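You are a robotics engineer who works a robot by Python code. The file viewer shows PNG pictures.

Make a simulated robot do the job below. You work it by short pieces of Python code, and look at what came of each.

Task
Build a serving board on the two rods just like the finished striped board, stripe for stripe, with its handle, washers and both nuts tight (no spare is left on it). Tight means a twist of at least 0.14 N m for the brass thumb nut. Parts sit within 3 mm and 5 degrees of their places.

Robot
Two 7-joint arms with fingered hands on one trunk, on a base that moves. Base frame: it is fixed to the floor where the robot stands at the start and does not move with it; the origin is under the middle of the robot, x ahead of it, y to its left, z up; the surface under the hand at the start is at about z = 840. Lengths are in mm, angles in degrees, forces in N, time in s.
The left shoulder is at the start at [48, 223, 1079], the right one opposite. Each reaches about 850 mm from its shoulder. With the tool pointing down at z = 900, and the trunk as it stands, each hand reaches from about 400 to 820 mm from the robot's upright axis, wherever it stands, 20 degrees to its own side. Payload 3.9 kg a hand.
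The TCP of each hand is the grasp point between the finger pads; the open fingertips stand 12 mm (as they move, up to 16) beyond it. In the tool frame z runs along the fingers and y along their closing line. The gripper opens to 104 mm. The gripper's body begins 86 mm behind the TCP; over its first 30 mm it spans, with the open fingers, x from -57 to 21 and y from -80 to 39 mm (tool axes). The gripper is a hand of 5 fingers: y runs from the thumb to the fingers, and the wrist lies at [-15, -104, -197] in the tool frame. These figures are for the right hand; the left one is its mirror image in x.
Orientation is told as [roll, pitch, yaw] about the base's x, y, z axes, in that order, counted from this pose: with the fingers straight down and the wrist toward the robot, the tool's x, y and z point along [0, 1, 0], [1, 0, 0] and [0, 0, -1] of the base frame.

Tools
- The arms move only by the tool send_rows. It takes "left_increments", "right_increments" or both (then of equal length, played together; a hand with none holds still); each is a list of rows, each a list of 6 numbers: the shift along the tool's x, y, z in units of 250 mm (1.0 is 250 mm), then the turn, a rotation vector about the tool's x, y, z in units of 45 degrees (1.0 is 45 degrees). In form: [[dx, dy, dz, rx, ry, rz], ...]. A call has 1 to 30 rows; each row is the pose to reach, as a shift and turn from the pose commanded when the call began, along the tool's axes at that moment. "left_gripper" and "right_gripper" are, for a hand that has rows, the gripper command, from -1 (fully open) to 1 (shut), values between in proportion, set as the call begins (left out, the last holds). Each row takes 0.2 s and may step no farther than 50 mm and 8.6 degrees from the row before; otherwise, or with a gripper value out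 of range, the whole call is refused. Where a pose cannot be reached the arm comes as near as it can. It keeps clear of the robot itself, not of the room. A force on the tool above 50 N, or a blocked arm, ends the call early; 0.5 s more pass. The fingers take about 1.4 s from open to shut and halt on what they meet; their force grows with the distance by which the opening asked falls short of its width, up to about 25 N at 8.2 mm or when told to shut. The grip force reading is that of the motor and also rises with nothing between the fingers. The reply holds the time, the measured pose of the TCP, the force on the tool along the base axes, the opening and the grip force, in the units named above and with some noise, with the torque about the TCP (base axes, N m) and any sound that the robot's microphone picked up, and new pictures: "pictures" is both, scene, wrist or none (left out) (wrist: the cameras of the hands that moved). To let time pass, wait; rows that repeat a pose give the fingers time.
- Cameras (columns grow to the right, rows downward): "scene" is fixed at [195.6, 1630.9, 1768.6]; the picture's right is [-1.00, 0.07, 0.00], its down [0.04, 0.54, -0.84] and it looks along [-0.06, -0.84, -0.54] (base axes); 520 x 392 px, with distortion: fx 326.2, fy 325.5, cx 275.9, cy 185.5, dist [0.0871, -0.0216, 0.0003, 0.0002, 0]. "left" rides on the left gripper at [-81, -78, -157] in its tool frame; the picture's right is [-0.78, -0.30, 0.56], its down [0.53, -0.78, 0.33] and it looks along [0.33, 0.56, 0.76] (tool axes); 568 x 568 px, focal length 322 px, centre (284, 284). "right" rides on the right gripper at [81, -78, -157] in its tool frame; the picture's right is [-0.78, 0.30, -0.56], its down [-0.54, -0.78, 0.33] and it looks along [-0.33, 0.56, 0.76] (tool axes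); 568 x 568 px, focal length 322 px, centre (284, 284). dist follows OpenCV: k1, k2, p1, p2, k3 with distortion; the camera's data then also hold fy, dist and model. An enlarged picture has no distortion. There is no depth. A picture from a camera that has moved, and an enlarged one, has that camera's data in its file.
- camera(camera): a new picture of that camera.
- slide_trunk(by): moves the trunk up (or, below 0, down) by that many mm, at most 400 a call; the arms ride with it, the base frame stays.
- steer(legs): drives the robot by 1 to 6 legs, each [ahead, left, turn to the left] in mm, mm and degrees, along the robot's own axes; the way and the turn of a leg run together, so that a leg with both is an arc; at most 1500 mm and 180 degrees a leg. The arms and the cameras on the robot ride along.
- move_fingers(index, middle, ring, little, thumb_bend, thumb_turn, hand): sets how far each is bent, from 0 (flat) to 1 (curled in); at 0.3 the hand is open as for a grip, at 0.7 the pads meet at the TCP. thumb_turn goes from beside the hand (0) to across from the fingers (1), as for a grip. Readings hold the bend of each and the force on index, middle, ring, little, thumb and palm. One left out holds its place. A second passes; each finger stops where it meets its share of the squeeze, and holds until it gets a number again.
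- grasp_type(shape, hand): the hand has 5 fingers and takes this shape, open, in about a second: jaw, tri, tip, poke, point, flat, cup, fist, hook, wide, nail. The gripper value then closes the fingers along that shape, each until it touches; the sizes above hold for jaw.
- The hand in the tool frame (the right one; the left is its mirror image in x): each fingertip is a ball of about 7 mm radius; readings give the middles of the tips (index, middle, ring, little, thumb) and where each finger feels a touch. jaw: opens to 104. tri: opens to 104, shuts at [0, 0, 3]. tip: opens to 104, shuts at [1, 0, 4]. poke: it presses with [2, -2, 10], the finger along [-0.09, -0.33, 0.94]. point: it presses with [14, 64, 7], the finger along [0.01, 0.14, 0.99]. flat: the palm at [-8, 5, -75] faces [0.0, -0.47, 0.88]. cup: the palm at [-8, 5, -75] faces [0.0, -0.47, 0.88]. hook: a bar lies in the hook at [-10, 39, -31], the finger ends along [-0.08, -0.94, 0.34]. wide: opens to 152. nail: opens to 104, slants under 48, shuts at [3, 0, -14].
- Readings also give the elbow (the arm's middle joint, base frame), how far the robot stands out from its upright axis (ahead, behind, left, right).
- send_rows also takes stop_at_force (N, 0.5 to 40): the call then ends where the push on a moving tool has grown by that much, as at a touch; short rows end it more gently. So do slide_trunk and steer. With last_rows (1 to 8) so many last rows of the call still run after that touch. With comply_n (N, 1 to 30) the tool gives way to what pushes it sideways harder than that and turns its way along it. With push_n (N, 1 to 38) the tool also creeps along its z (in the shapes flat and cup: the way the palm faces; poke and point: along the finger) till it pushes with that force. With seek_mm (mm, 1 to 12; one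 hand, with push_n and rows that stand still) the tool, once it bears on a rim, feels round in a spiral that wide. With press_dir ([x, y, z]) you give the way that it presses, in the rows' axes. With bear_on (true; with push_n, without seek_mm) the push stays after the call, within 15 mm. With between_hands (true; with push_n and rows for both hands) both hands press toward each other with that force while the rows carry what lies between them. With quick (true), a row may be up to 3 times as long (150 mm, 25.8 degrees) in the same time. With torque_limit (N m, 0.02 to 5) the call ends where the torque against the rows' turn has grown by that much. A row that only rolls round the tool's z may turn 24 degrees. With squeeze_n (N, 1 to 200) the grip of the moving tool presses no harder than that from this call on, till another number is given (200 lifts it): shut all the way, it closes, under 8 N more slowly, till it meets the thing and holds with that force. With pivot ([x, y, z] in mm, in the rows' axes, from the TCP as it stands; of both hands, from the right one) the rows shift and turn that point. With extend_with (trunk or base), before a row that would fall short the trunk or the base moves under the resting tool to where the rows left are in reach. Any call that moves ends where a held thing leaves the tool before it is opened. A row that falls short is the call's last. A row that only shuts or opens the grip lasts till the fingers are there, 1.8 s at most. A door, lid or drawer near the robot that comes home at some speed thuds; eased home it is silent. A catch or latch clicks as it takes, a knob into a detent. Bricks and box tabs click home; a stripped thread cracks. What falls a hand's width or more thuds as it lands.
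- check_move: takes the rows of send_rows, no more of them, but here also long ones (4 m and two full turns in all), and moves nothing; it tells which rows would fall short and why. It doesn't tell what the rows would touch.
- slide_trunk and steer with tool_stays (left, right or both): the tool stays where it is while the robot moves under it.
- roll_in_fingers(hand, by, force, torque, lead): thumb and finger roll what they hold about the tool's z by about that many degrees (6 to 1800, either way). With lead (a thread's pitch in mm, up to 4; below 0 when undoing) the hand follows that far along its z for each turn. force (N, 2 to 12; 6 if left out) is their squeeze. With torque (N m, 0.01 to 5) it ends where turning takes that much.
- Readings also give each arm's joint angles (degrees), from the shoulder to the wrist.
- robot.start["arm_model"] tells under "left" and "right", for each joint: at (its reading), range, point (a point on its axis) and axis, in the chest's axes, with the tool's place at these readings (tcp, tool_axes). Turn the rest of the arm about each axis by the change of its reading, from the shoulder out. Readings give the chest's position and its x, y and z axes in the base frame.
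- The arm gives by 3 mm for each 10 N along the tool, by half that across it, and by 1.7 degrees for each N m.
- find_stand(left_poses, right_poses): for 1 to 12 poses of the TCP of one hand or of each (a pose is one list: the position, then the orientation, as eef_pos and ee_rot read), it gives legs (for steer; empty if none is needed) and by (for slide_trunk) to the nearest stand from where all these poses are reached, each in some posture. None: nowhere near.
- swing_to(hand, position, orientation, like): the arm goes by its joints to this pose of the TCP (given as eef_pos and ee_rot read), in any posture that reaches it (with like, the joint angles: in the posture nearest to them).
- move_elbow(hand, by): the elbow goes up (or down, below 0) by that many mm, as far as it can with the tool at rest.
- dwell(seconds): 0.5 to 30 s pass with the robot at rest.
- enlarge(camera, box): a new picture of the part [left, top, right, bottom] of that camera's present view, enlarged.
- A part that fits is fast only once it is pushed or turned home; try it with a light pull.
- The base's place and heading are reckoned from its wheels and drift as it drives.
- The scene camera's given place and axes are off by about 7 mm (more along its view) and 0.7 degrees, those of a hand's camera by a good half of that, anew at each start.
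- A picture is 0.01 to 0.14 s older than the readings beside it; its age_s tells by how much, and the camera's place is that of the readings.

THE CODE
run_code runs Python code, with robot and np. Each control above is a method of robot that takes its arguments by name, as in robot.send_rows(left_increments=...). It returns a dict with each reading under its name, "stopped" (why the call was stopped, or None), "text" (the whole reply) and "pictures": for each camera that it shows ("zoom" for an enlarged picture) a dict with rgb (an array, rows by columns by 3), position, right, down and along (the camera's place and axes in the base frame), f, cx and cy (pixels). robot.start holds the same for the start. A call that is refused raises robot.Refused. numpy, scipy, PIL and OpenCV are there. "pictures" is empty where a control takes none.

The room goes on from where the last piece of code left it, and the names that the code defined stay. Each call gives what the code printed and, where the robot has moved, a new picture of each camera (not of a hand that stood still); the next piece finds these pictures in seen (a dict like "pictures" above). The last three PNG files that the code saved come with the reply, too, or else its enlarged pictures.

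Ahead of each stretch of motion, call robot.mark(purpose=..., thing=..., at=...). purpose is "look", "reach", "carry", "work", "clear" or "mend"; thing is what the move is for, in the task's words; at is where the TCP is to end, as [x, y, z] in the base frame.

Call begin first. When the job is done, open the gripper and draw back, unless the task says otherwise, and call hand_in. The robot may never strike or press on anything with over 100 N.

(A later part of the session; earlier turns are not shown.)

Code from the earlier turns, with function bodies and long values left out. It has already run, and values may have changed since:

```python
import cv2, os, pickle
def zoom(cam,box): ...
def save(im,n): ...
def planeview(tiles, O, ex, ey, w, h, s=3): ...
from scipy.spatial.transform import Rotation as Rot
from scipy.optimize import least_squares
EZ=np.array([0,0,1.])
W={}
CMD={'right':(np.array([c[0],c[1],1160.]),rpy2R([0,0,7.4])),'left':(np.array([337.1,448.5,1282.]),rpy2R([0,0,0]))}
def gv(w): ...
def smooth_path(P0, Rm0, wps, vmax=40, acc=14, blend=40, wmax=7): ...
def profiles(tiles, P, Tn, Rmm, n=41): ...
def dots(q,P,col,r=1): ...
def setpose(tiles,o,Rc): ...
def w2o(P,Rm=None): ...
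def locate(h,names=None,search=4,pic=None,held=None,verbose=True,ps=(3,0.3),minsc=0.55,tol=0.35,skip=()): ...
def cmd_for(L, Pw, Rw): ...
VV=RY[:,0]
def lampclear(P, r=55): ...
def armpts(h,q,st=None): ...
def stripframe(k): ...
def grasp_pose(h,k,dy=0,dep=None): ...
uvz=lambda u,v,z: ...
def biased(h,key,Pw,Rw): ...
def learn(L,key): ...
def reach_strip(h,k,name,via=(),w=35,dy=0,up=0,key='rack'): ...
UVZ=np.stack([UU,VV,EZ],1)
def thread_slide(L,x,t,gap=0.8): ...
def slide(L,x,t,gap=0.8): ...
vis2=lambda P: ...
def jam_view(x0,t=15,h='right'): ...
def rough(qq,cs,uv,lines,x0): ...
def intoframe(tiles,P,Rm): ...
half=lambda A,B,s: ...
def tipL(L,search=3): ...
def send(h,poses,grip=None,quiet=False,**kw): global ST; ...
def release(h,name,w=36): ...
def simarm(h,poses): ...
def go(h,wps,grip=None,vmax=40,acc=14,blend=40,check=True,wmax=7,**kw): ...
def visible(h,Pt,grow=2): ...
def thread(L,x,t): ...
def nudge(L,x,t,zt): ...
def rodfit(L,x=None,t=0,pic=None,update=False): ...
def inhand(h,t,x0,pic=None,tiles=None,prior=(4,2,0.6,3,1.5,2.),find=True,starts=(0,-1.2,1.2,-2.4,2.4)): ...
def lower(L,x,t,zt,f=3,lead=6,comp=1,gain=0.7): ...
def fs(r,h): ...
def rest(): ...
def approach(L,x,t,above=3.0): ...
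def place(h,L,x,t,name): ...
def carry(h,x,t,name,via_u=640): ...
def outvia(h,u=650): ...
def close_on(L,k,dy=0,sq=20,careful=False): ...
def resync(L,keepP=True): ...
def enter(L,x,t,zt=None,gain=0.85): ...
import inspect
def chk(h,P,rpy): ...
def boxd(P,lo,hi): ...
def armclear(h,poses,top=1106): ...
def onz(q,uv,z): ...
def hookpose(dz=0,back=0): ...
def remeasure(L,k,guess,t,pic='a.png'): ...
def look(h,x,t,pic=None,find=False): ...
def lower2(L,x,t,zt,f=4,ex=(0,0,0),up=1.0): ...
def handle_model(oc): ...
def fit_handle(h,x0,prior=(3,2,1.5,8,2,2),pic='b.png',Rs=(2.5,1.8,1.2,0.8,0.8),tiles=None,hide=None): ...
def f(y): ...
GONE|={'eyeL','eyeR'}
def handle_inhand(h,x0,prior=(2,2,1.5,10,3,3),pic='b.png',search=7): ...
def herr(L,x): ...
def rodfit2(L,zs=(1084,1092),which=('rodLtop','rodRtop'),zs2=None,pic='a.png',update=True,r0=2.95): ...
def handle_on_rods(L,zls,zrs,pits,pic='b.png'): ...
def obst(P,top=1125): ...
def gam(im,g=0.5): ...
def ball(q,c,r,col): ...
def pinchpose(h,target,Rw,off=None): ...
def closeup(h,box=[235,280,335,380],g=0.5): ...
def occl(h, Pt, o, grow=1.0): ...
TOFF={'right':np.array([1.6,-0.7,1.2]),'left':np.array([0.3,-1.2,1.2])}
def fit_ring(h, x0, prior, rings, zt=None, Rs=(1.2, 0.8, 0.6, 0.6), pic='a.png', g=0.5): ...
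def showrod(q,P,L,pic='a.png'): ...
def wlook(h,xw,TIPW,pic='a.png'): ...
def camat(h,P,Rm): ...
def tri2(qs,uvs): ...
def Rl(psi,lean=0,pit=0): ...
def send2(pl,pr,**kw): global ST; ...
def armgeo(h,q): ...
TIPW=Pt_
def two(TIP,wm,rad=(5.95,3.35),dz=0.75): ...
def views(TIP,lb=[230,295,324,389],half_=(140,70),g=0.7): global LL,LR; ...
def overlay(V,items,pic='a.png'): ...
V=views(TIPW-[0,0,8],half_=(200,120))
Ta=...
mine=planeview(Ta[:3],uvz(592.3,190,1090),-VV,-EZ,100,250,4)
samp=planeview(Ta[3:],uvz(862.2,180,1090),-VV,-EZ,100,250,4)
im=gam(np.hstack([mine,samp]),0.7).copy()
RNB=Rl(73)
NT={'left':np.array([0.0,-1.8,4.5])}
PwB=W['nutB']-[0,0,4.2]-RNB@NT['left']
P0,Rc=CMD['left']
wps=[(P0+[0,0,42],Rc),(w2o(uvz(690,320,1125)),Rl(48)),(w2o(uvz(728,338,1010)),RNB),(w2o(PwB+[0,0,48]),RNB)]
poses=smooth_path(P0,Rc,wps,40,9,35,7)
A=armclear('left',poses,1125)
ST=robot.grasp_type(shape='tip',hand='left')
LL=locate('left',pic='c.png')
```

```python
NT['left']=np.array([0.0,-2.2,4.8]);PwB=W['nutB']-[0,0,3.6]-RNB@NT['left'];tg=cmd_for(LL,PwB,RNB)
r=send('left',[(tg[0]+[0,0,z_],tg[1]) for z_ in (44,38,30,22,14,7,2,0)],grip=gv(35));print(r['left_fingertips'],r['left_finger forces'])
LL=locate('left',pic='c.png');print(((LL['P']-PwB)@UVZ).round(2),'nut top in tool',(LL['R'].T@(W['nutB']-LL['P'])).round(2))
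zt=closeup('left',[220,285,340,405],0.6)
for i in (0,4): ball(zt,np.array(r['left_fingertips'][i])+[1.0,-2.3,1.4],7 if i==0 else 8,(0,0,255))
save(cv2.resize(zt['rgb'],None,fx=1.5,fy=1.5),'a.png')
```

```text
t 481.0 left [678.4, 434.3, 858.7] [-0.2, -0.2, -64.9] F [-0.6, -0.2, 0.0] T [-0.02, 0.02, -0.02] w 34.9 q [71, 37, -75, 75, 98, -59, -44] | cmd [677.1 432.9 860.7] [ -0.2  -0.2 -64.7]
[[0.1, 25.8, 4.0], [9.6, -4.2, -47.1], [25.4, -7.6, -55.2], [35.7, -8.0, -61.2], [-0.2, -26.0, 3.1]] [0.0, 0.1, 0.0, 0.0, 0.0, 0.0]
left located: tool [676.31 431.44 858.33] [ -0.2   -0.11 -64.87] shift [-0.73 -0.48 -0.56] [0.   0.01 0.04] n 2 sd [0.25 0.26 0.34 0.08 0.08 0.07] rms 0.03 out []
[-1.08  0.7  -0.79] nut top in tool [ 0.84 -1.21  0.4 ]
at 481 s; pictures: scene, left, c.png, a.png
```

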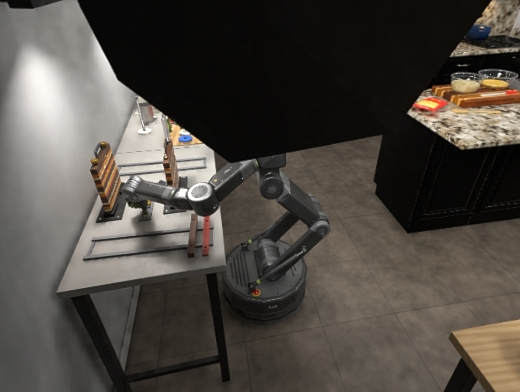

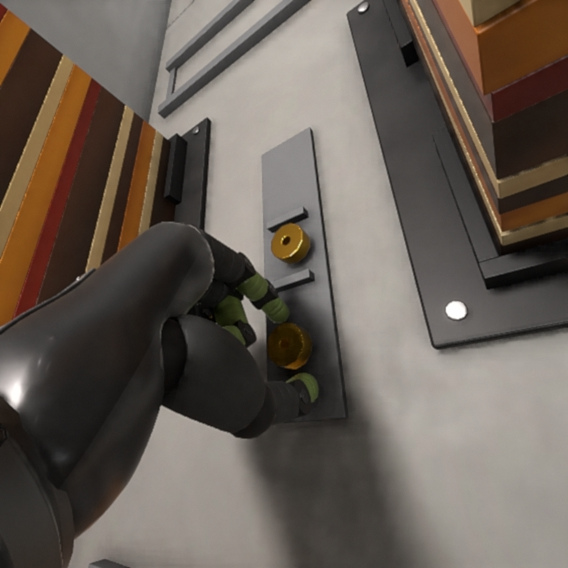

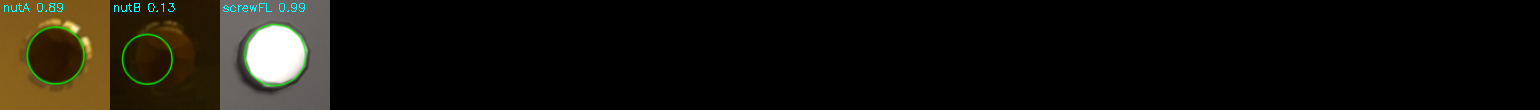

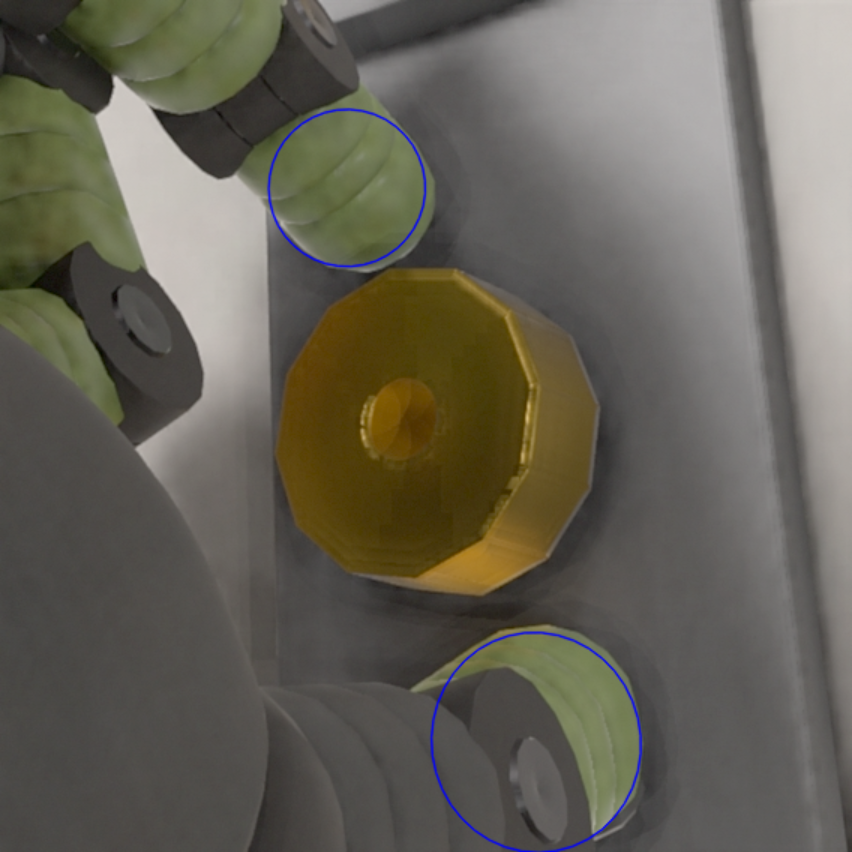

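```python
P0,Rc=CMD['left'];P0=P0+Rc@np.array([0,0.9,0])
r=send('left',[(P0,Rc)]*6,grip=1,squeeze_n=8);print(r['left_finger forces'],r['left_fingertips'],r.get('left_touch'))
zt1=closeup('left',[220,285,340,405],0.6)
if r['left_finger forces'][4]>4:
    robot.mark(purpose='carry',thing='brass thumb nut',at=w2o(W['rodLtop']+[0,0,12]).round(1).tolist());GONE.add('nutB')
    r=send('left',[(P0+[0,0,z_],Rc) for z_ in (4,12,22,30)]);print(r['left_finger forces'],r['left_fingertips'],r.get('left_touch'))
zt=closeup('left',[220,285,340,405],0.6);save(np.hstack([zt1['rgb'],zt['rgb']]),'a.png')
```

```text
t 483.3 left [678.8, 433.0, 857.5] [-0.2, -0.1, -64.9] F [0.8, -0.4, 0.4] T [0.0, 0.01, 0.0] w 18.2 q [71, 37, -75, 75, 98, -59, -44] | cmd [677.5 432.1 860.7] [ -0.2  -0.2 -64.7]
[8.1, 0.0, 0.0, 0.0, 8.1, 0.1] [[-0.5, 17.2, 3.5], [8.5, -2.2, -58.5], [25.0, -7.7, -63.4], [36.7, -6.1, -70.6], [0.4, -18.1, 3.3]] [[0.5, 11.7, 3.9], None, None, None, [-1.1, -11.6, 3.0]]
t 484.6 left [677.1, 432.9, 889.6] [-0.2, -0.2, -64.9] F [-0.5, 0.0, -1.1] T [0.03, -0.02, -0.02] w 18.2 q [73, 38, -74, 77, 98, -61, -42] | cmd [677.5 432.1 890.7] [ -0.2  -0.2 -64.7]
[7.8, 0.0, 0.1, 0.0, 7.7, 0.1] [[0.2, 16.4, 3.8], [7.3, -1.4, -59.7], [24.7, -4.7, -66.4], [36.5, -4.7, -70.4], [0.4, -18.1, 3.3]] [[-0.5, 12.2, 4.7], None, None, None, [-0.9, -11.8, 3.3]]
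at 485 s; pictures: scene, left, a.png
```

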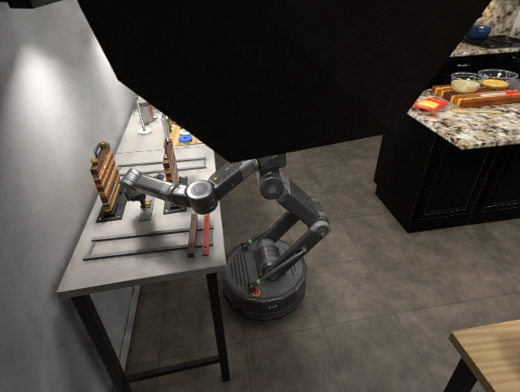

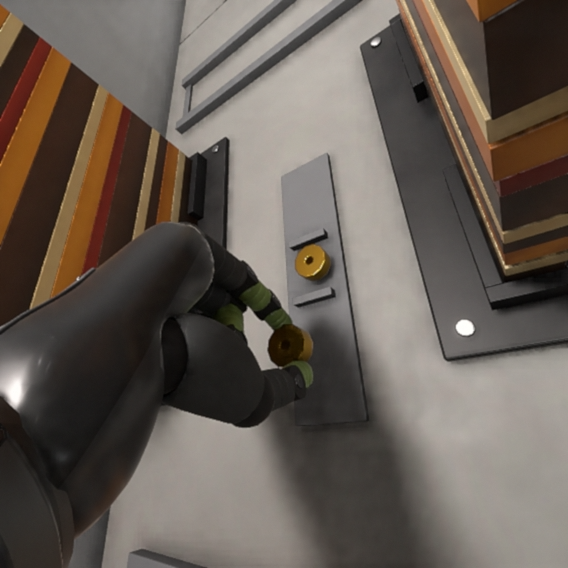

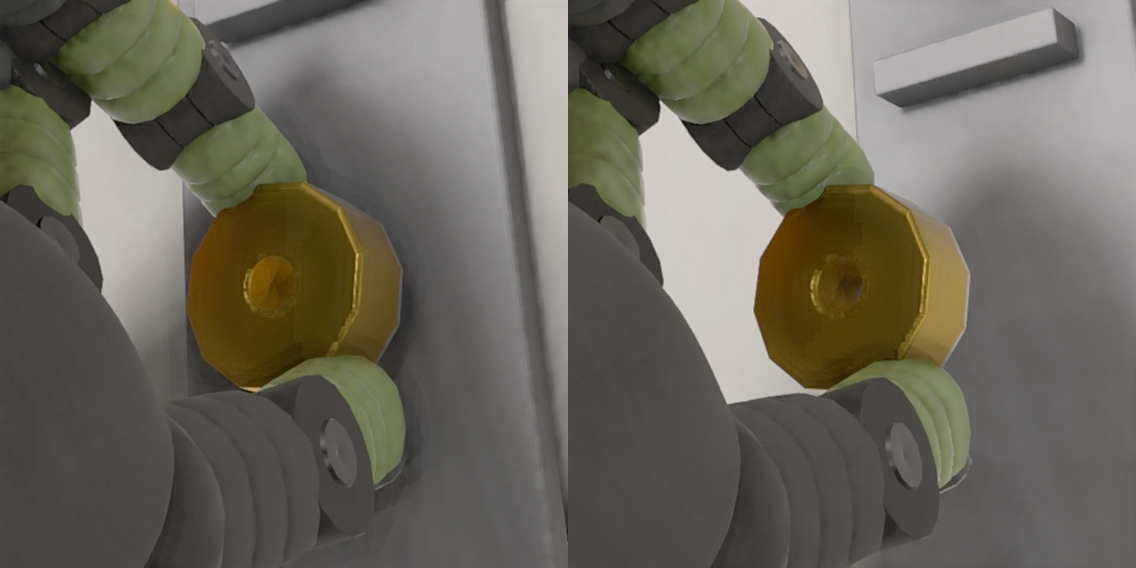

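```python
nt=np.array([0.7,-1.9,0.3]);RN=Rl(3);P0,Rc=CMD['left']
Pw=W['rodLtop']+[0,0,13.7+12]-RN@nt;tg=w2o(Pw-np.array([0,0.3,0]),RN)
wps=[(w2o(uvz(726,335,1015)),Rl(68)),(w2o(uvz(670,300,1150)),Rl(25)),(tg[0]+[0,0,20],tg[1]),tg]
poses=smooth_path(P0,Rc,wps,38,8,35,7);A=armclear('left',poses,1125);print(len(poses),A[:,1:5].min(0).round(),A[-1].round())
r=go('left',wps,vmax=38,acc=8,blend=35,wmax=7);print(r['left_finger forces'])
V=views(W['rodLtop']+[0,0,12],half_=(260,140));Nt=LL['P']+LL['R']@nt
overlay(V,[(W['rodLtop'],2.05,(255,0,0)),(Nt,3.4,(0,255,0)),(Nt,12.4,(0,255,0)),(Nt-[0,0,13.7],6,(0,255,255))])
```

```text
18 [-11. 152. 152.  63.] [   0.   -5.  216.  222.  176.  467.  595. 1259.  110.   36.  -78.  119.   76.  -96.   78.]
   sim: clearance -11 elbow [ 380.  651. 1266.] end [110.  36. -78. 119.  76. -96.  78.] [ 381.  653. 1259.]
t 488.6 left [562.4, 361.0, 1130.1] [0.0, 0.0, 4.5] F [0.4, -0.6, -0.7] T [-0.03, -0.02, -0.03] w 18.2 q [108, 35, -77, 119, 75, -96, 78] | cmd [ 561.4  362.  1130.3] [0.  0.  4.9]
[7.7, 0.0, 0.0, 0.1, 7.7, 0.0]
at 489 s; pictures: scene, left, a.png
```

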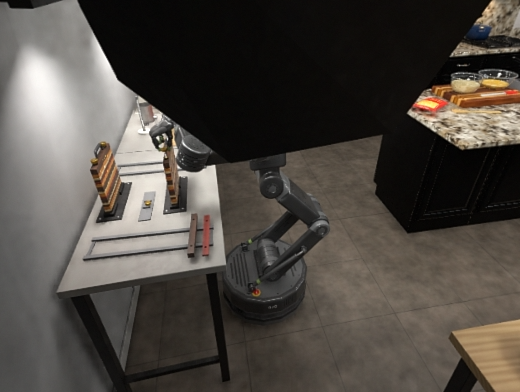

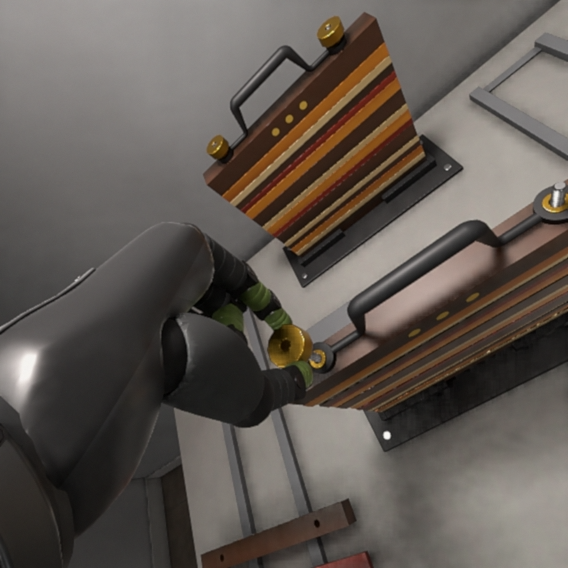

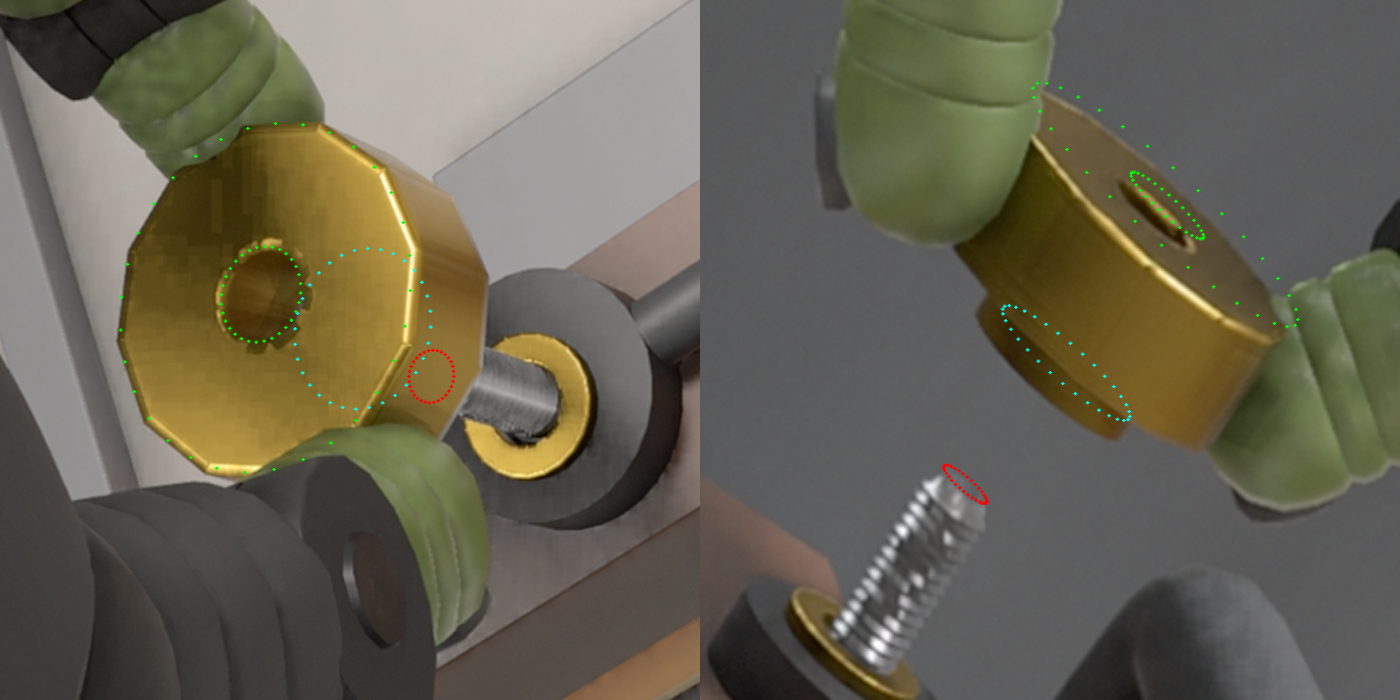

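```python
def edgefit(V,model,x0,prior,Rs=(1.0,0.7,0.5,0.5),pic='a.png'):
    # model(x,o)-> points,tangents for a camera at o (view index given)
    x=np.array(x0,float);x00=x.copy();prior=np.array(prior,float)
    for Rmm in Rs:
        D=[]
        for i,q in enumerate(V):
            fn=model(x,q,i);P,T=fn(x);off,ok,N,b=profiles([q],P,T,Rmm);Q=P+off[:,None]*N;n=np.cross(T,Q-q['position']);n/=np.linalg.norm(n,axis=1)[:,None];D.append((fn,ok,n,q['position'],Q))
        m=sum(d[1].sum() for d in D)
        def loss(z):
            r=np.vstack([np.log1p(z),1/(1+z),-1/(1+z)**2]);r[0,m:]=z[m:];r[1,m:]=1;r[2,m:]=0;return r
        s=least_squares(lambda y:np.r_[np.concatenate([((fn(y)[0]-o)*n).sum(1)[ok] for fn,ok,n,o,Q in D])/0.1,(y-x00)/prior],x,loss=loss,f_scale=1.5);x=s.x
    ims=[]
    for q,(fn,ok,n,o,Q) in zip(V,D):
        q=dict(q);q['rgb']=q['rgb'].copy();dots(q,fn(x)[0],(0,0,255),1.5);dots(q,Q[ok],(0,255,0),1);ims.append(q['rgb'])
    edgefit.sd=np.sqrt(np.diag(np.linalg.inv(s.jac.T@s.jac)));edgefit.inl=(int((abs(s.fun[:m])<1.5).sum()),int(m),sum(len(d[1]) for d in D))
    if pic:save(np.hstack(ims),pic)
    return x
ND=dict(R=12.65,hb=10.4,rc=6.6,ht=14.0,rh=3.4)
def lhid(P,o,grow=1.0):
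    # hidden by the left index or thumb (world points)
    return occl('left',(P-LL['P'])@LL['R'],(o-LL['P'])@LL['R'],grow)
def nut_rod_model(x,q,i,rod=True):
    # x: nut top centre(3), tilt(2), spin, rod tip(3), washer offset(2), left camera shift(3), dims(4)
    o=q['position'];c=x[:3];Rn=lambda y:Rot.from_rotvec(np.radians([y[3],y[4],0])).as_matrix()@Rot.from_euler('z',y[5],degrees=True).as_matrix()
    oc=Rn(x).T@(o-c);hd=oc[:2]/np.linalg.norm(oc[:2]);items=[]
    for k in range(12):
        a0,a1=np.radians([30*k,30*k+30]);A=np.array([np.cos(a0),np.sin(a0),0]);B=np.array([np.cos(a1),np.sin(a1),0]);nn=(A+B)/np.linalg.norm(A+B);f_=nn[:2]@hd
        for s_ in (0.25,0.5,0.75):
            if f_<-0.15:items.append((0,A+(B-A)*s_,(B-A)/np.linalg.norm(B-A)))
            if f_>0.2:
                p=A+(B-A)*s_
                if i==0 or abs(np.cross(p[:2],hd))*12.6>7.5:items.append((1,p,(B-A)/np.linalg.norm(B-A)))
    if i==1:
        for a in np.linspace(0,2*np.pi,36,endpoint=False):
            d=np.array([np.cos(a),np.sin(a),0])
            if d[:2]@hd>0.1:items.append((2,d,np.array([-d[1],d[0],0])))
    K=np.array([k for k,_,_ in items]);Dn=np.array([d for _,d,_ in items]);Tn=np.array([t for _,_,t in items])
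    v=o-x[6:9];v[2]=0;v/=np.linalg.norm(v);w=np.cross(EZ,v)
    zs=np.arange(2.5,15,1.0);Pr=np.array([sg*2.85*w-[0,0,z] for sg in (1,-1) for z in zs]);Tr=np.tile(EZ,(len(Pr),1))
    aa=np.linspace(0,2*np.pi,36,endpoint=False);dd=np.c_[np.cos(aa),np.sin(aa),0*aa];near=dd@v>0
    keep=near|(np.abs(dd@w)>0.62);Pw=(dd*5.95-np.where(near,17.4,15.85)[:,None]*EZ)[keep];Tw=np.c_[-dd[:,1],dd[:,0],0*aa][keep]
    if i==1:
        far=dd@v<-0.3;Pt=dd[far]*2.1;Tt=np.c_[-dd[:,1],dd[:,0],0*aa][far];Pr=np.vstack([Pr,Pt]);Tr=np.vstack([Tr,Tt])
    def full(y):
        R_=Rn(y);rad=np.where(K==2,ND['rc']+y[16],ND['R']+y[14]-0.15*(K==0));z=np.where(K==0,-0.12,np.where(K==1,-ND['hb']-y[15],-ND['ht']-y[17]))
        P=np.vstack([(Dn*rad[:,None]+z[:,None]*EZ)@R_.T+y[:3],Pr+y[6:9],Pw+y[6:9]+[y[9],y[10],0]])
        return P-(y[11:14] if i==0 else 0),np.vstack([Tn@R_.T,Tr,Tw])
    P,_=full(x);vis=~lhid(P,o);nn_=len(K)
    # rod and washer points hidden by the nut
    for zz,rr in ((0,13),(-5,13),(-10.4,13),(-14,7)):
        t=(c[2]+zz-o[2])/(P[nn_:,2]-o[2]);X=o+(P[nn_:]-o)*t[:,None];vis[nn_:]&=~((np.linalg.norm((X-c)[:,:2],axis=1)<rr+0.6)&(t<1))
    vis[nn_:]&=~((P[nn_:,2]>c[2]-14.5)&(np.linalg.norm((P[nn_:]-c)[:,:2],axis=1)<7))
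    return lambda y:tuple(a[vis] for a in full(y))
TOFF['left']=np.array([1.0,-2.3,1.4])
Nc,e1=tri2(V,[(263,295),(455,214)]);print(e1,(Nc-Nt).round(2))
def ray_z(q,uv,z): return onz(q,uv,z)
vx=onz(V[0],(320,124),Nc[2])-Nc;spin=np.degrees(np.arctan2(vx[1],vx[0]))%30;print(spin,np.linalg.norm(vx))
sh=Nt-Nc
x0=np.r_[Nc,0,0,spin,W['rodLtop'],0,0,0,0,0,0,0,0,0]
PRI=[1,1,1,2,2,3,1,1,0.5,0.4,0.4,1.5,1.5,1.5,0.3,0.5,0.5,0.7]
xn=edgefit(V,nut_rod_model,x0,PRI,Rs=(1.3,1.0,0.7,0.5,0.5))
def report(xn):
    ax=Rot.from_rotvec(np.radians([xn[3],xn[4],0])).as_matrix()@EZ;bot=xn[:3]-ax*(ND['ht']+xn[17]);e=xn[6:9]-bot
    print('   tip - collar (ahead,left,up)',(e@UVZ).round(2),'nut axis',np.degrees(ax@UVZ)[:2].round(1),'spin',xn[5].round(1),'rod',((xn[6:9]-W['rodLtop'])@UVZ).round(2) if xn[7]>280 else ((xn[6:9]-W['rodRtop'])@UVZ).round(2),'cam',xn[11:14].round(2),'dims',xn[14:].round(2),edgefit.inl);return e
e=report(xn);print(edgefit.sd.round(2))
```

```text
[0.31, 0.31] [-0.01  0.44 -1.06]
21.669886825854178 13.111338749742917
   tip - collar (ahead,left,up) [ -0.15   1.3  -10.49] nut axis [-0.4 -0.6] spin 20.7 rod [0.51 0.59 0.32] cam [-0.08  0.93 -1.3 ] dims [ 0.37 -0.39  0.25 -0.01] (108, 110, 166)
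[0.18 0.58 0.18 0.67 0.33 0.99 0.18 0.59 0.18 0.1  0.21 0.28 0.58 0.72 0.1  0.23 0.12 0.2 ]
at 489 s; pictures: a.png
```

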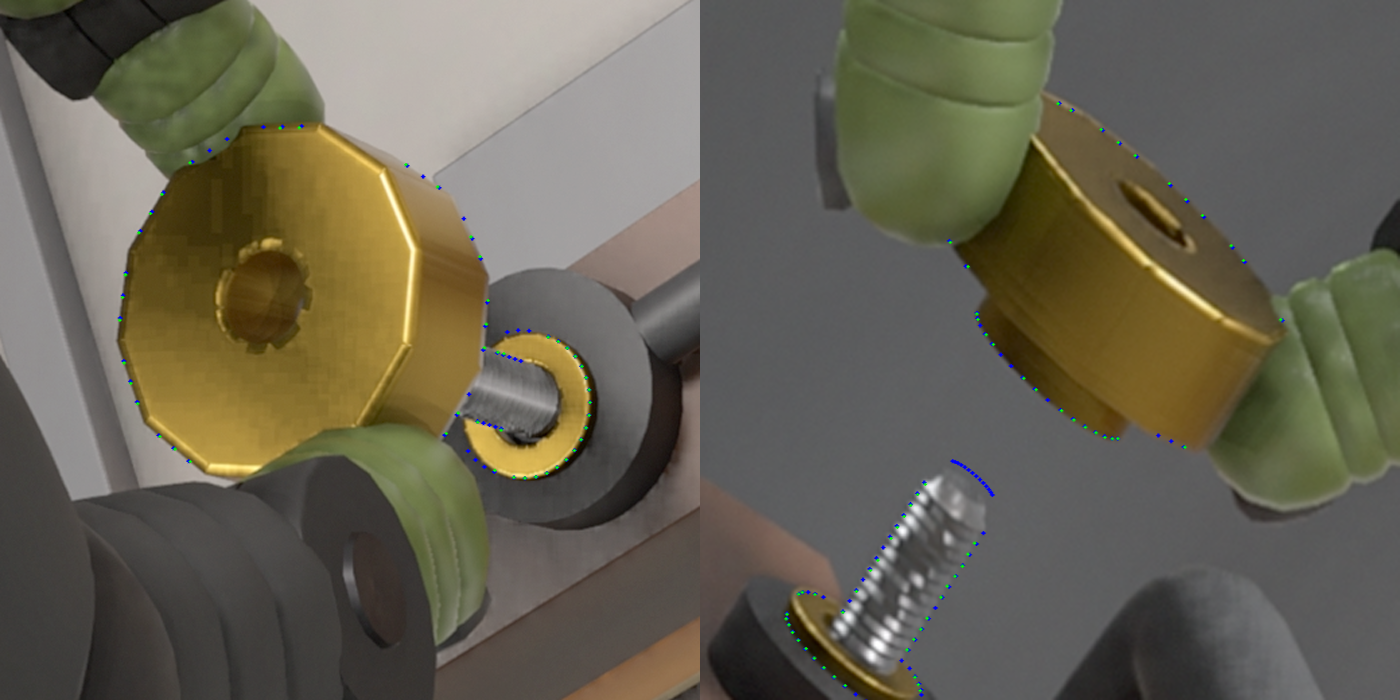

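```python
ND.update(R=13.0,hb=10.0,rc=6.85,ht=14.0)
exec(inspect.getsource(nut_rod_model).replace('17.4,15.85','16.85,15.3').replace('np.arange(2.5,15,1.0)','np.arange(2.5,14.6,1.0)'))
PRI=[1,1,1,2,2,3,1,1,0.5,0.4,0.4,1.5,1.5,1.5,0.05,0.1,0.1,0.1]
xn[8]-=0.55;xn[14:]=0;xn=edgefit(V,nut_rod_model,xn,PRI,Rs=(0.5,0.5),pic=None);e=report(xn)
ntool=LL['R'].T@(xn[:3]-xn[11:14]-LL['P']);print(ntool)
P0,Rc=CMD['left'];d=e+[0,0,2.0]
r=send('left',smooth_path(P0,Rc,[(P0+d,Rc)],vmax=5,acc=4))
def nutlook(xn,move,k='rodLtop',Rs=(1.3,1.0,0.7,0.5,0.5),dspin=0):
    global V
    V=views(W[k]+[0,0,2],half_=(260,140) if k=='rodLtop' else (260,200));x0=xn.copy();x0[:3]+=move;x0[5]+=dspin;x0[11:14]=x0[:3]-(LL['P']+LL['R']@ntool)
    x=edgefit(V,nut_rod_model,x0,PRI,Rs=Rs);return x,report(x)
xn,e=nutlook(xn,d)
```

```text
tip - collar (ahead,left,up) [ -0.3    1.06 -11.19] nut axis [-0.5 -0.6] spin 20.5 rod [ 0.6   0.86 -0.5 ] cam [ 0.19  1.61 -1.64] dims [ 0.01 -0.01  0.01  0.  ] (126, 131, 172)
[ 0.53073439 -2.34318177  0.06441749]
t 489.6 left [561.9, 362.6, 1120.3] [0.0, 0.0, 4.5] F [-0.1, 0.4, 0.6] T [-0.01, -0.01, 0.03] w 18.2 q [109, 36, -79, 120, 75, -95, 78] | cmd [ 560.9  363.  1121.1] [0.  0.  4.9]
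   tip - collar (ahead,left,up) [-0.28 -1.46 -1.4 ] nut axis [-0.4 -0.5] spin 20.9 rod [ 0.54  0.53 -0.41] cam [ 0.    1.35 -0.59] dims [ 0.01 -0.04  0.01  0.03] (96, 98, 138)
at 490 s; pictures: scene, left, a.png
```

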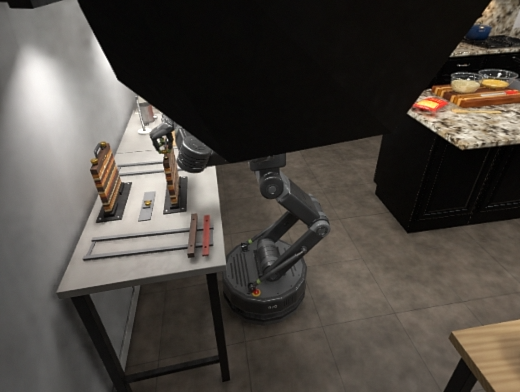

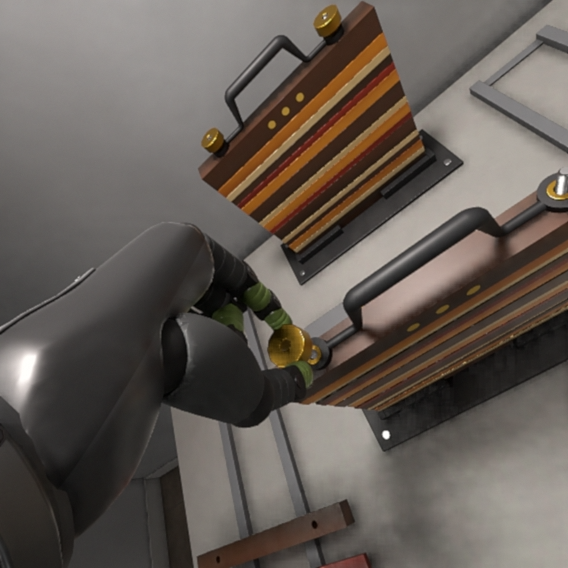

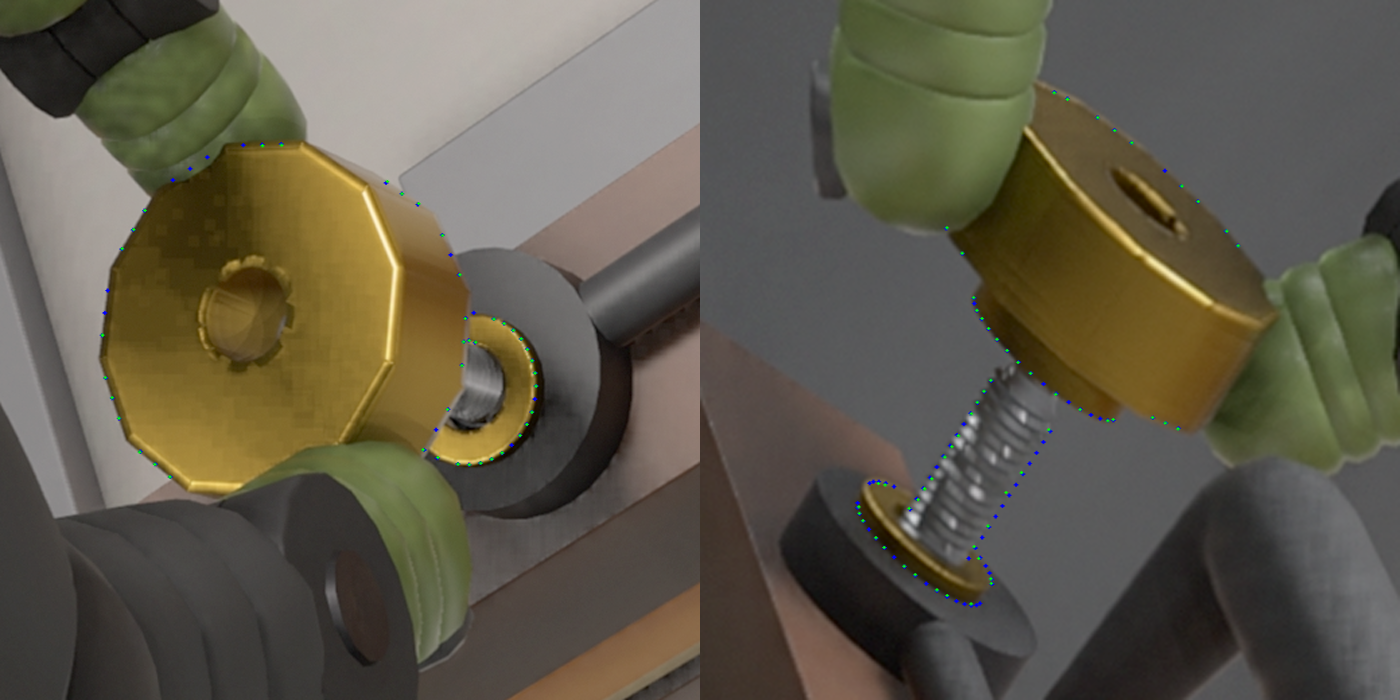

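```python
P0,Rc=CMD['left'];d=np.r_[e[:2]*0.75,0]
r=send('left',[(P0+d,Rc)]*2);xn,e=nutlook(xn,d)
```

```text
t 490.1 left [560.9, 361.9, 1119.1] [0.0, 0.0, 4.5] F [0.0, 0.9, -0.8] T [0.03, 0.01, 0.01] w 18.2 q [109, 36, -79, 120, 75, -95, 78] | cmd [ 560.9  361.9 1121.1] [0.  0.  4.9]
   tip - collar (ahead,left,up) [ 0.11 -0.54 -1.2 ] nut axis [-0.4 -0.6] spin 21.0 rod [ 0.73  0.91 -0.5 ] cam [-0.19  1.52 -0.63] dims [-0.01 -0.07  0.03  0.03] (93, 100, 135)
at 490 s; pictures: scene, a.png
```

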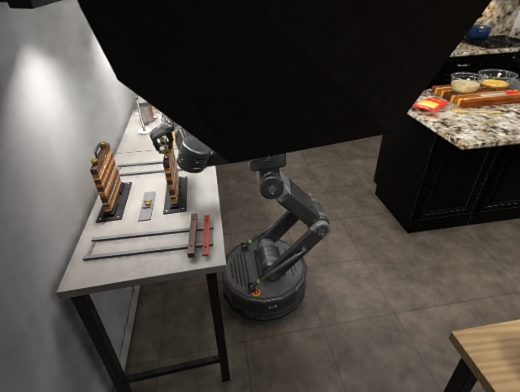

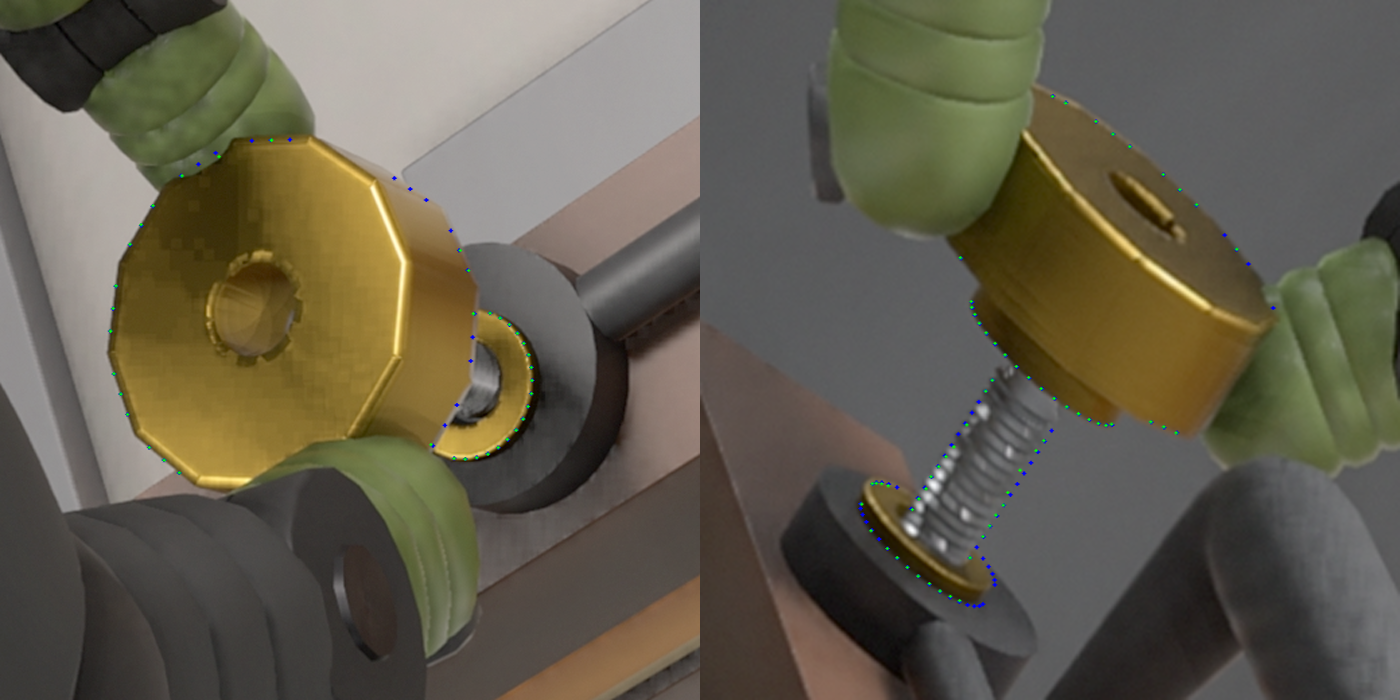

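```python
P0,Rc=CMD['left'];d=-0.3*VV
r=send('left',[(P0+d-[0,0,z_],Rc) for z_ in (1,2.2,3.5,5,6.5,8)],stop_at_force=2.5);print(r['left_finger forces'],r['left_fingertips'])
xn,e=nutlook(xn,CMD['left'][0]-P0)
```

```text
t 491.7 left [561.8, 361.3, 1111.0] [0.0, 0.0, 4.5] F [-0.5, -0.1, 0.0] T [0.01, -0.01, -0.01] w 18.2 q [108, 36, -79, 120, 74, -95, 79] | cmd [ 560.9  361.6 1113.1] [0.  0.  4.9]
[7.8, 0.0, 0.1, 0.0, 7.8, 0.0] [[0.2, 16.4, 3.8], [7.3, -1.4, -59.7], [24.7, -4.7, -66.4], [36.5, -4.7, -70.4], [0.4, -18.1, 3.3]]
   tip - collar (ahead,left,up) [-0.02 -0.08  6.9 ] nut axis [-0.8 -0.8] spin 20.6 rod [ 0.65  1.27 -0.71] cam [ 0.32  2.51 -2.  ] dims [-0.02 -0.05  0.02 -0.01] (73, 77, 109)
at 492 s; pictures: scene, left, a.png
```

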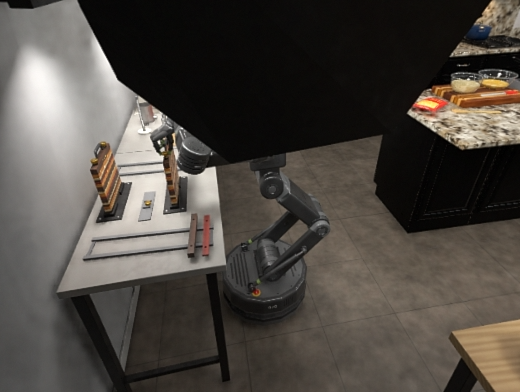

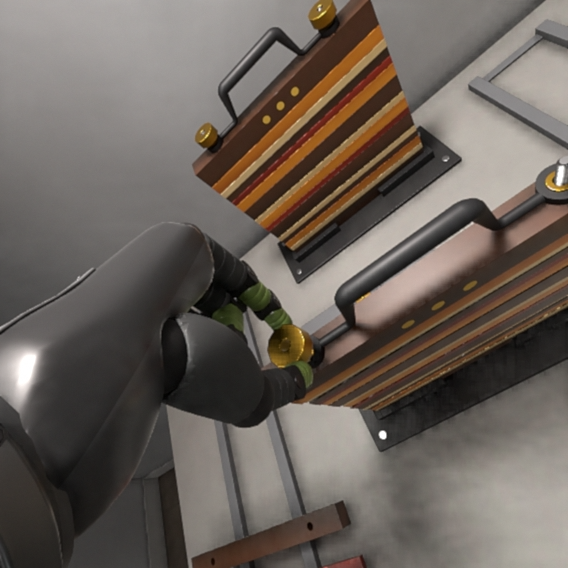

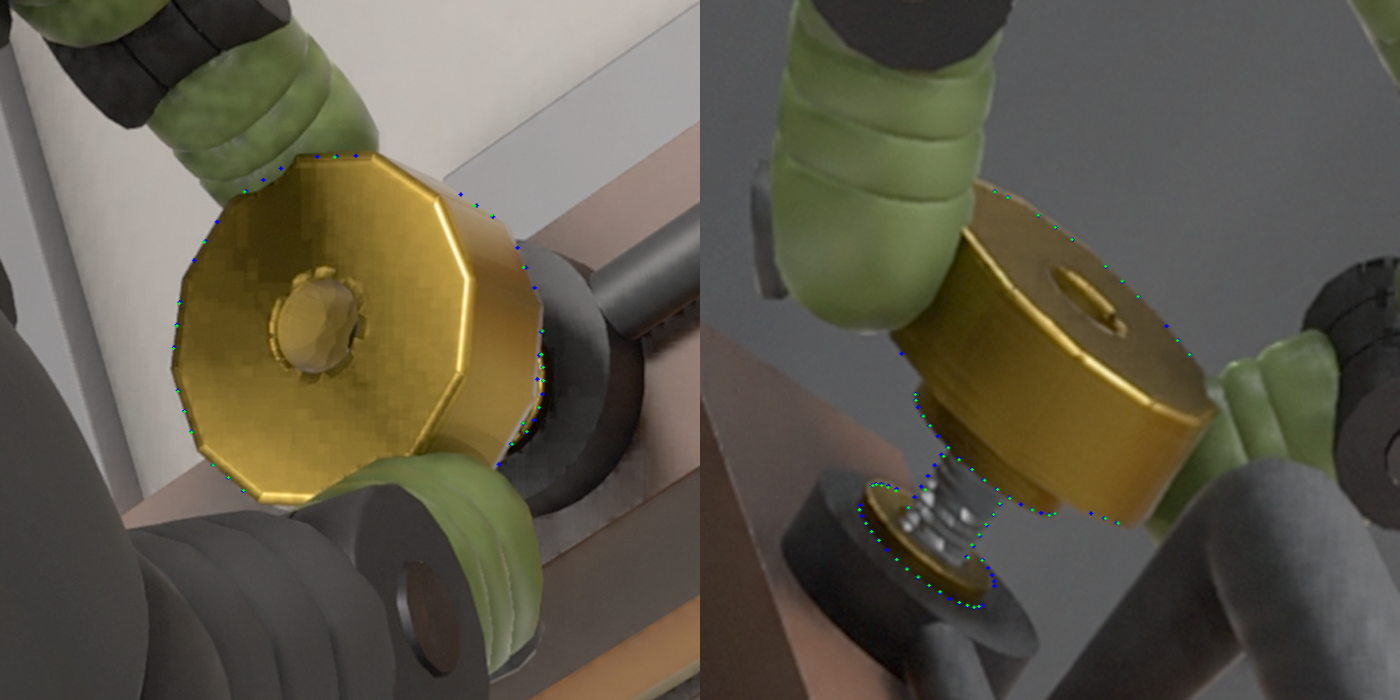

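```python
P0,Rc=CMD['left']
r=send('left',[(P0-[0,0,z_],Rc) for z_ in (1.2,2.5,4,5.5,7,8.5)],stop_at_force=2.0);print(r['left_finger forces'],r['left_fingertips'])
xn,e=nutlook(xn,CMD['left'][0]-P0,Rs=(2,1.3,1.0,0.7,0.5,0.5))
```

```text
t 493.3 left [560.3, 360.8, 1107.8] [0.0, 0.0, 4.5] F [0.1, -0.1, 0.4] T [-0.04, 0.01, 0.02] w 17.9 q [107, 36, -80, 121, 74, -94, 79] | cmd [ 560.9  361.6 1108.1] [0.  0.  4.9]
   STOP stopped in row 5 (left hand): the force on the tool changed by as much as was asked; the commanded pose now li
[8.0, 0.0, 0.0, 0.0, 7.8, 0.1] [[0.2, 16.4, 3.8], [7.3, -1.4, -59.7], [24.7, -4.7, -66.4], [36.5, -4.7, -70.4], [0.4, -18.1, 3.3]]
   tip - collar (ahead,left,up) [-2.53  1.15 12.11] nut axis [-1.8 -1.7] spin 21.2 rod [ 0.71  1.51 -0.82] cam [ 3.28  2.09 -3.27] dims [-0.   -0.03 -0.   -0.01] (47, 54, 92)
at 493 s; pictures: scene, left, a.png
```

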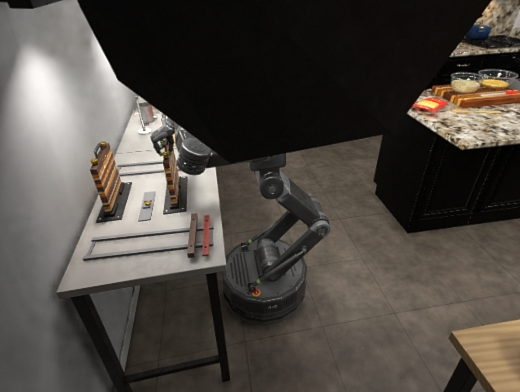

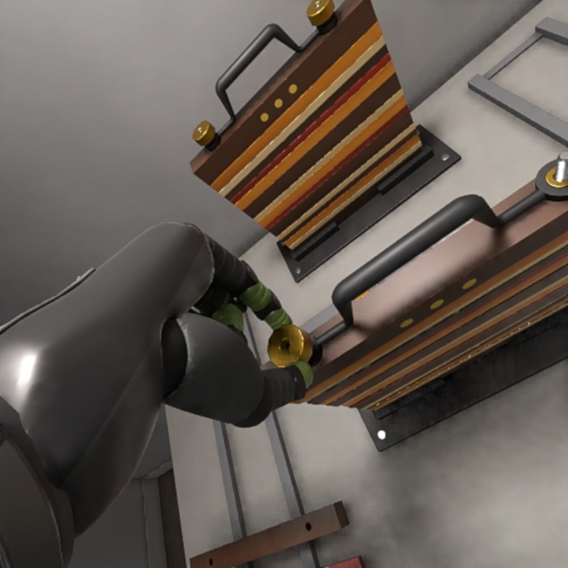

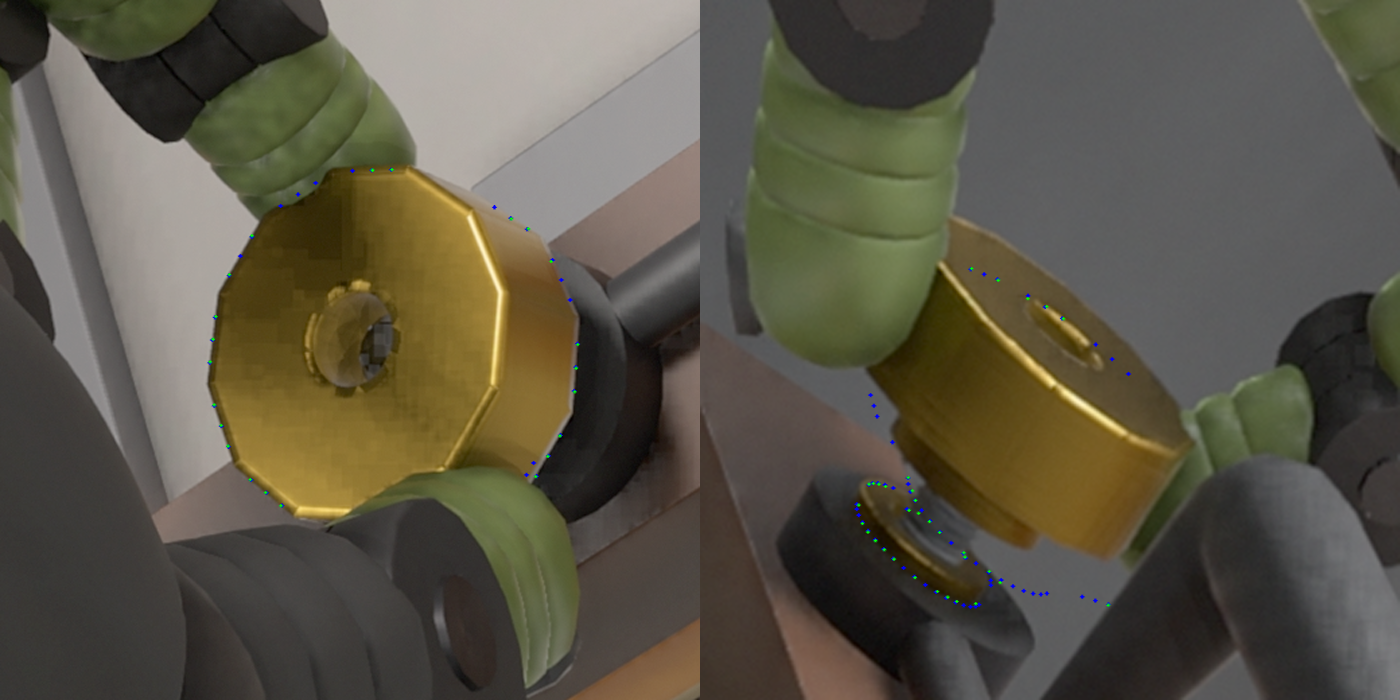

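```python
def nutfit(k,depth,spins,xprev,cen=None):
    global V
    V=views(W[k]+[0,0,2],half_=(260,140) if k=='rodLtop' else (260,200));out=[]
    for d_ in np.atleast_1d(depth):
        for sp in spins:
            x0=xprev.copy();x0[:3]=x0[6:9]+[0,0,14-d_];x0[3:6]=[0,0,sp];x0[14:]=0
            x=edgefit(V,nut_rod_model,x0,PRI,Rs=(1.2,0.8,0.5),pic=None);out.append((edgefit.inl[0],x))
    out.sort(key=lambda a:-a[0]);x=edgefit(V,nut_rod_model,out[0][1],PRI,Rs=(0.5,0.5));return x,report(x)
xn[11:14]=[0,1.5,-1]
xn,e=nutfit('rodLtop',(9.5,10.5),(21,),xn);print('gap to washer',15.3-e[2])
robot.mark(purpose='work',thing='brass thumb nut',at=(CMD['left'][0]-[0,0,5]).round(1).tolist())
r=robot.roll_in_fingers(hand='left',by=720,lead=1.0,torque=0.1);ST=r;print('\n'.join(l for l in r['text'].split('\n') if not l.startswith(('right','trunk','robot x','stands','chest'))))
V=views(W['rodLtop']+[0,0,2],half_=(260,140));overlay(V,[],'b.png')
```

```text
tip - collar (ahead,left,up) [0.23 0.24 9.95] nut axis [-0.5  0.3] spin 20.8 rod [ 0.69  1.41 -0.79] cam [ 1.02  3.48 -2.17] dims [-0.01 -0.05 -0.01  0.03] (69, 71, 97)
gap to washer 5.346065567266852
time: 535.1
left_eef_pos: [560.7, 360.4, 1105.9]
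left_ee_rot: [0.0, 0.0, 4.5]
left_wrist_force: [-1.0, 0.5, 0.2]
left_torque: [0.0, -0.01, -0.04]
left_gripper_width: 28.6
left_gripper_force: 0.0
left_shape: tip
left_bend: [0.59, 0.96, 0.97, 0.98, 0.6, 1.0]
left_finger forces: [0.0, 0.0, 0.1, 0.1, 0.0, 0.1]
left_fingertips: [[-2.1, 21.0, 4.0], [8.2, -3.6, -50.9], [24.9, -5.7, -58.5], [36.8, -6.9, -64.7], [2.6, -22.4, 3.2]]
left_joint angles: [107.1, 36.0, -79.7, 120.9, 73.3, -94.4, 79.5]
left_elbow: [382.9, 658.3, 1246.3]
stops so far: 3, the hardest at 59 N
fingers rolled: 721.0
strokes: 21
at 535 s; pictures: scene, left, a.png, b.png
```

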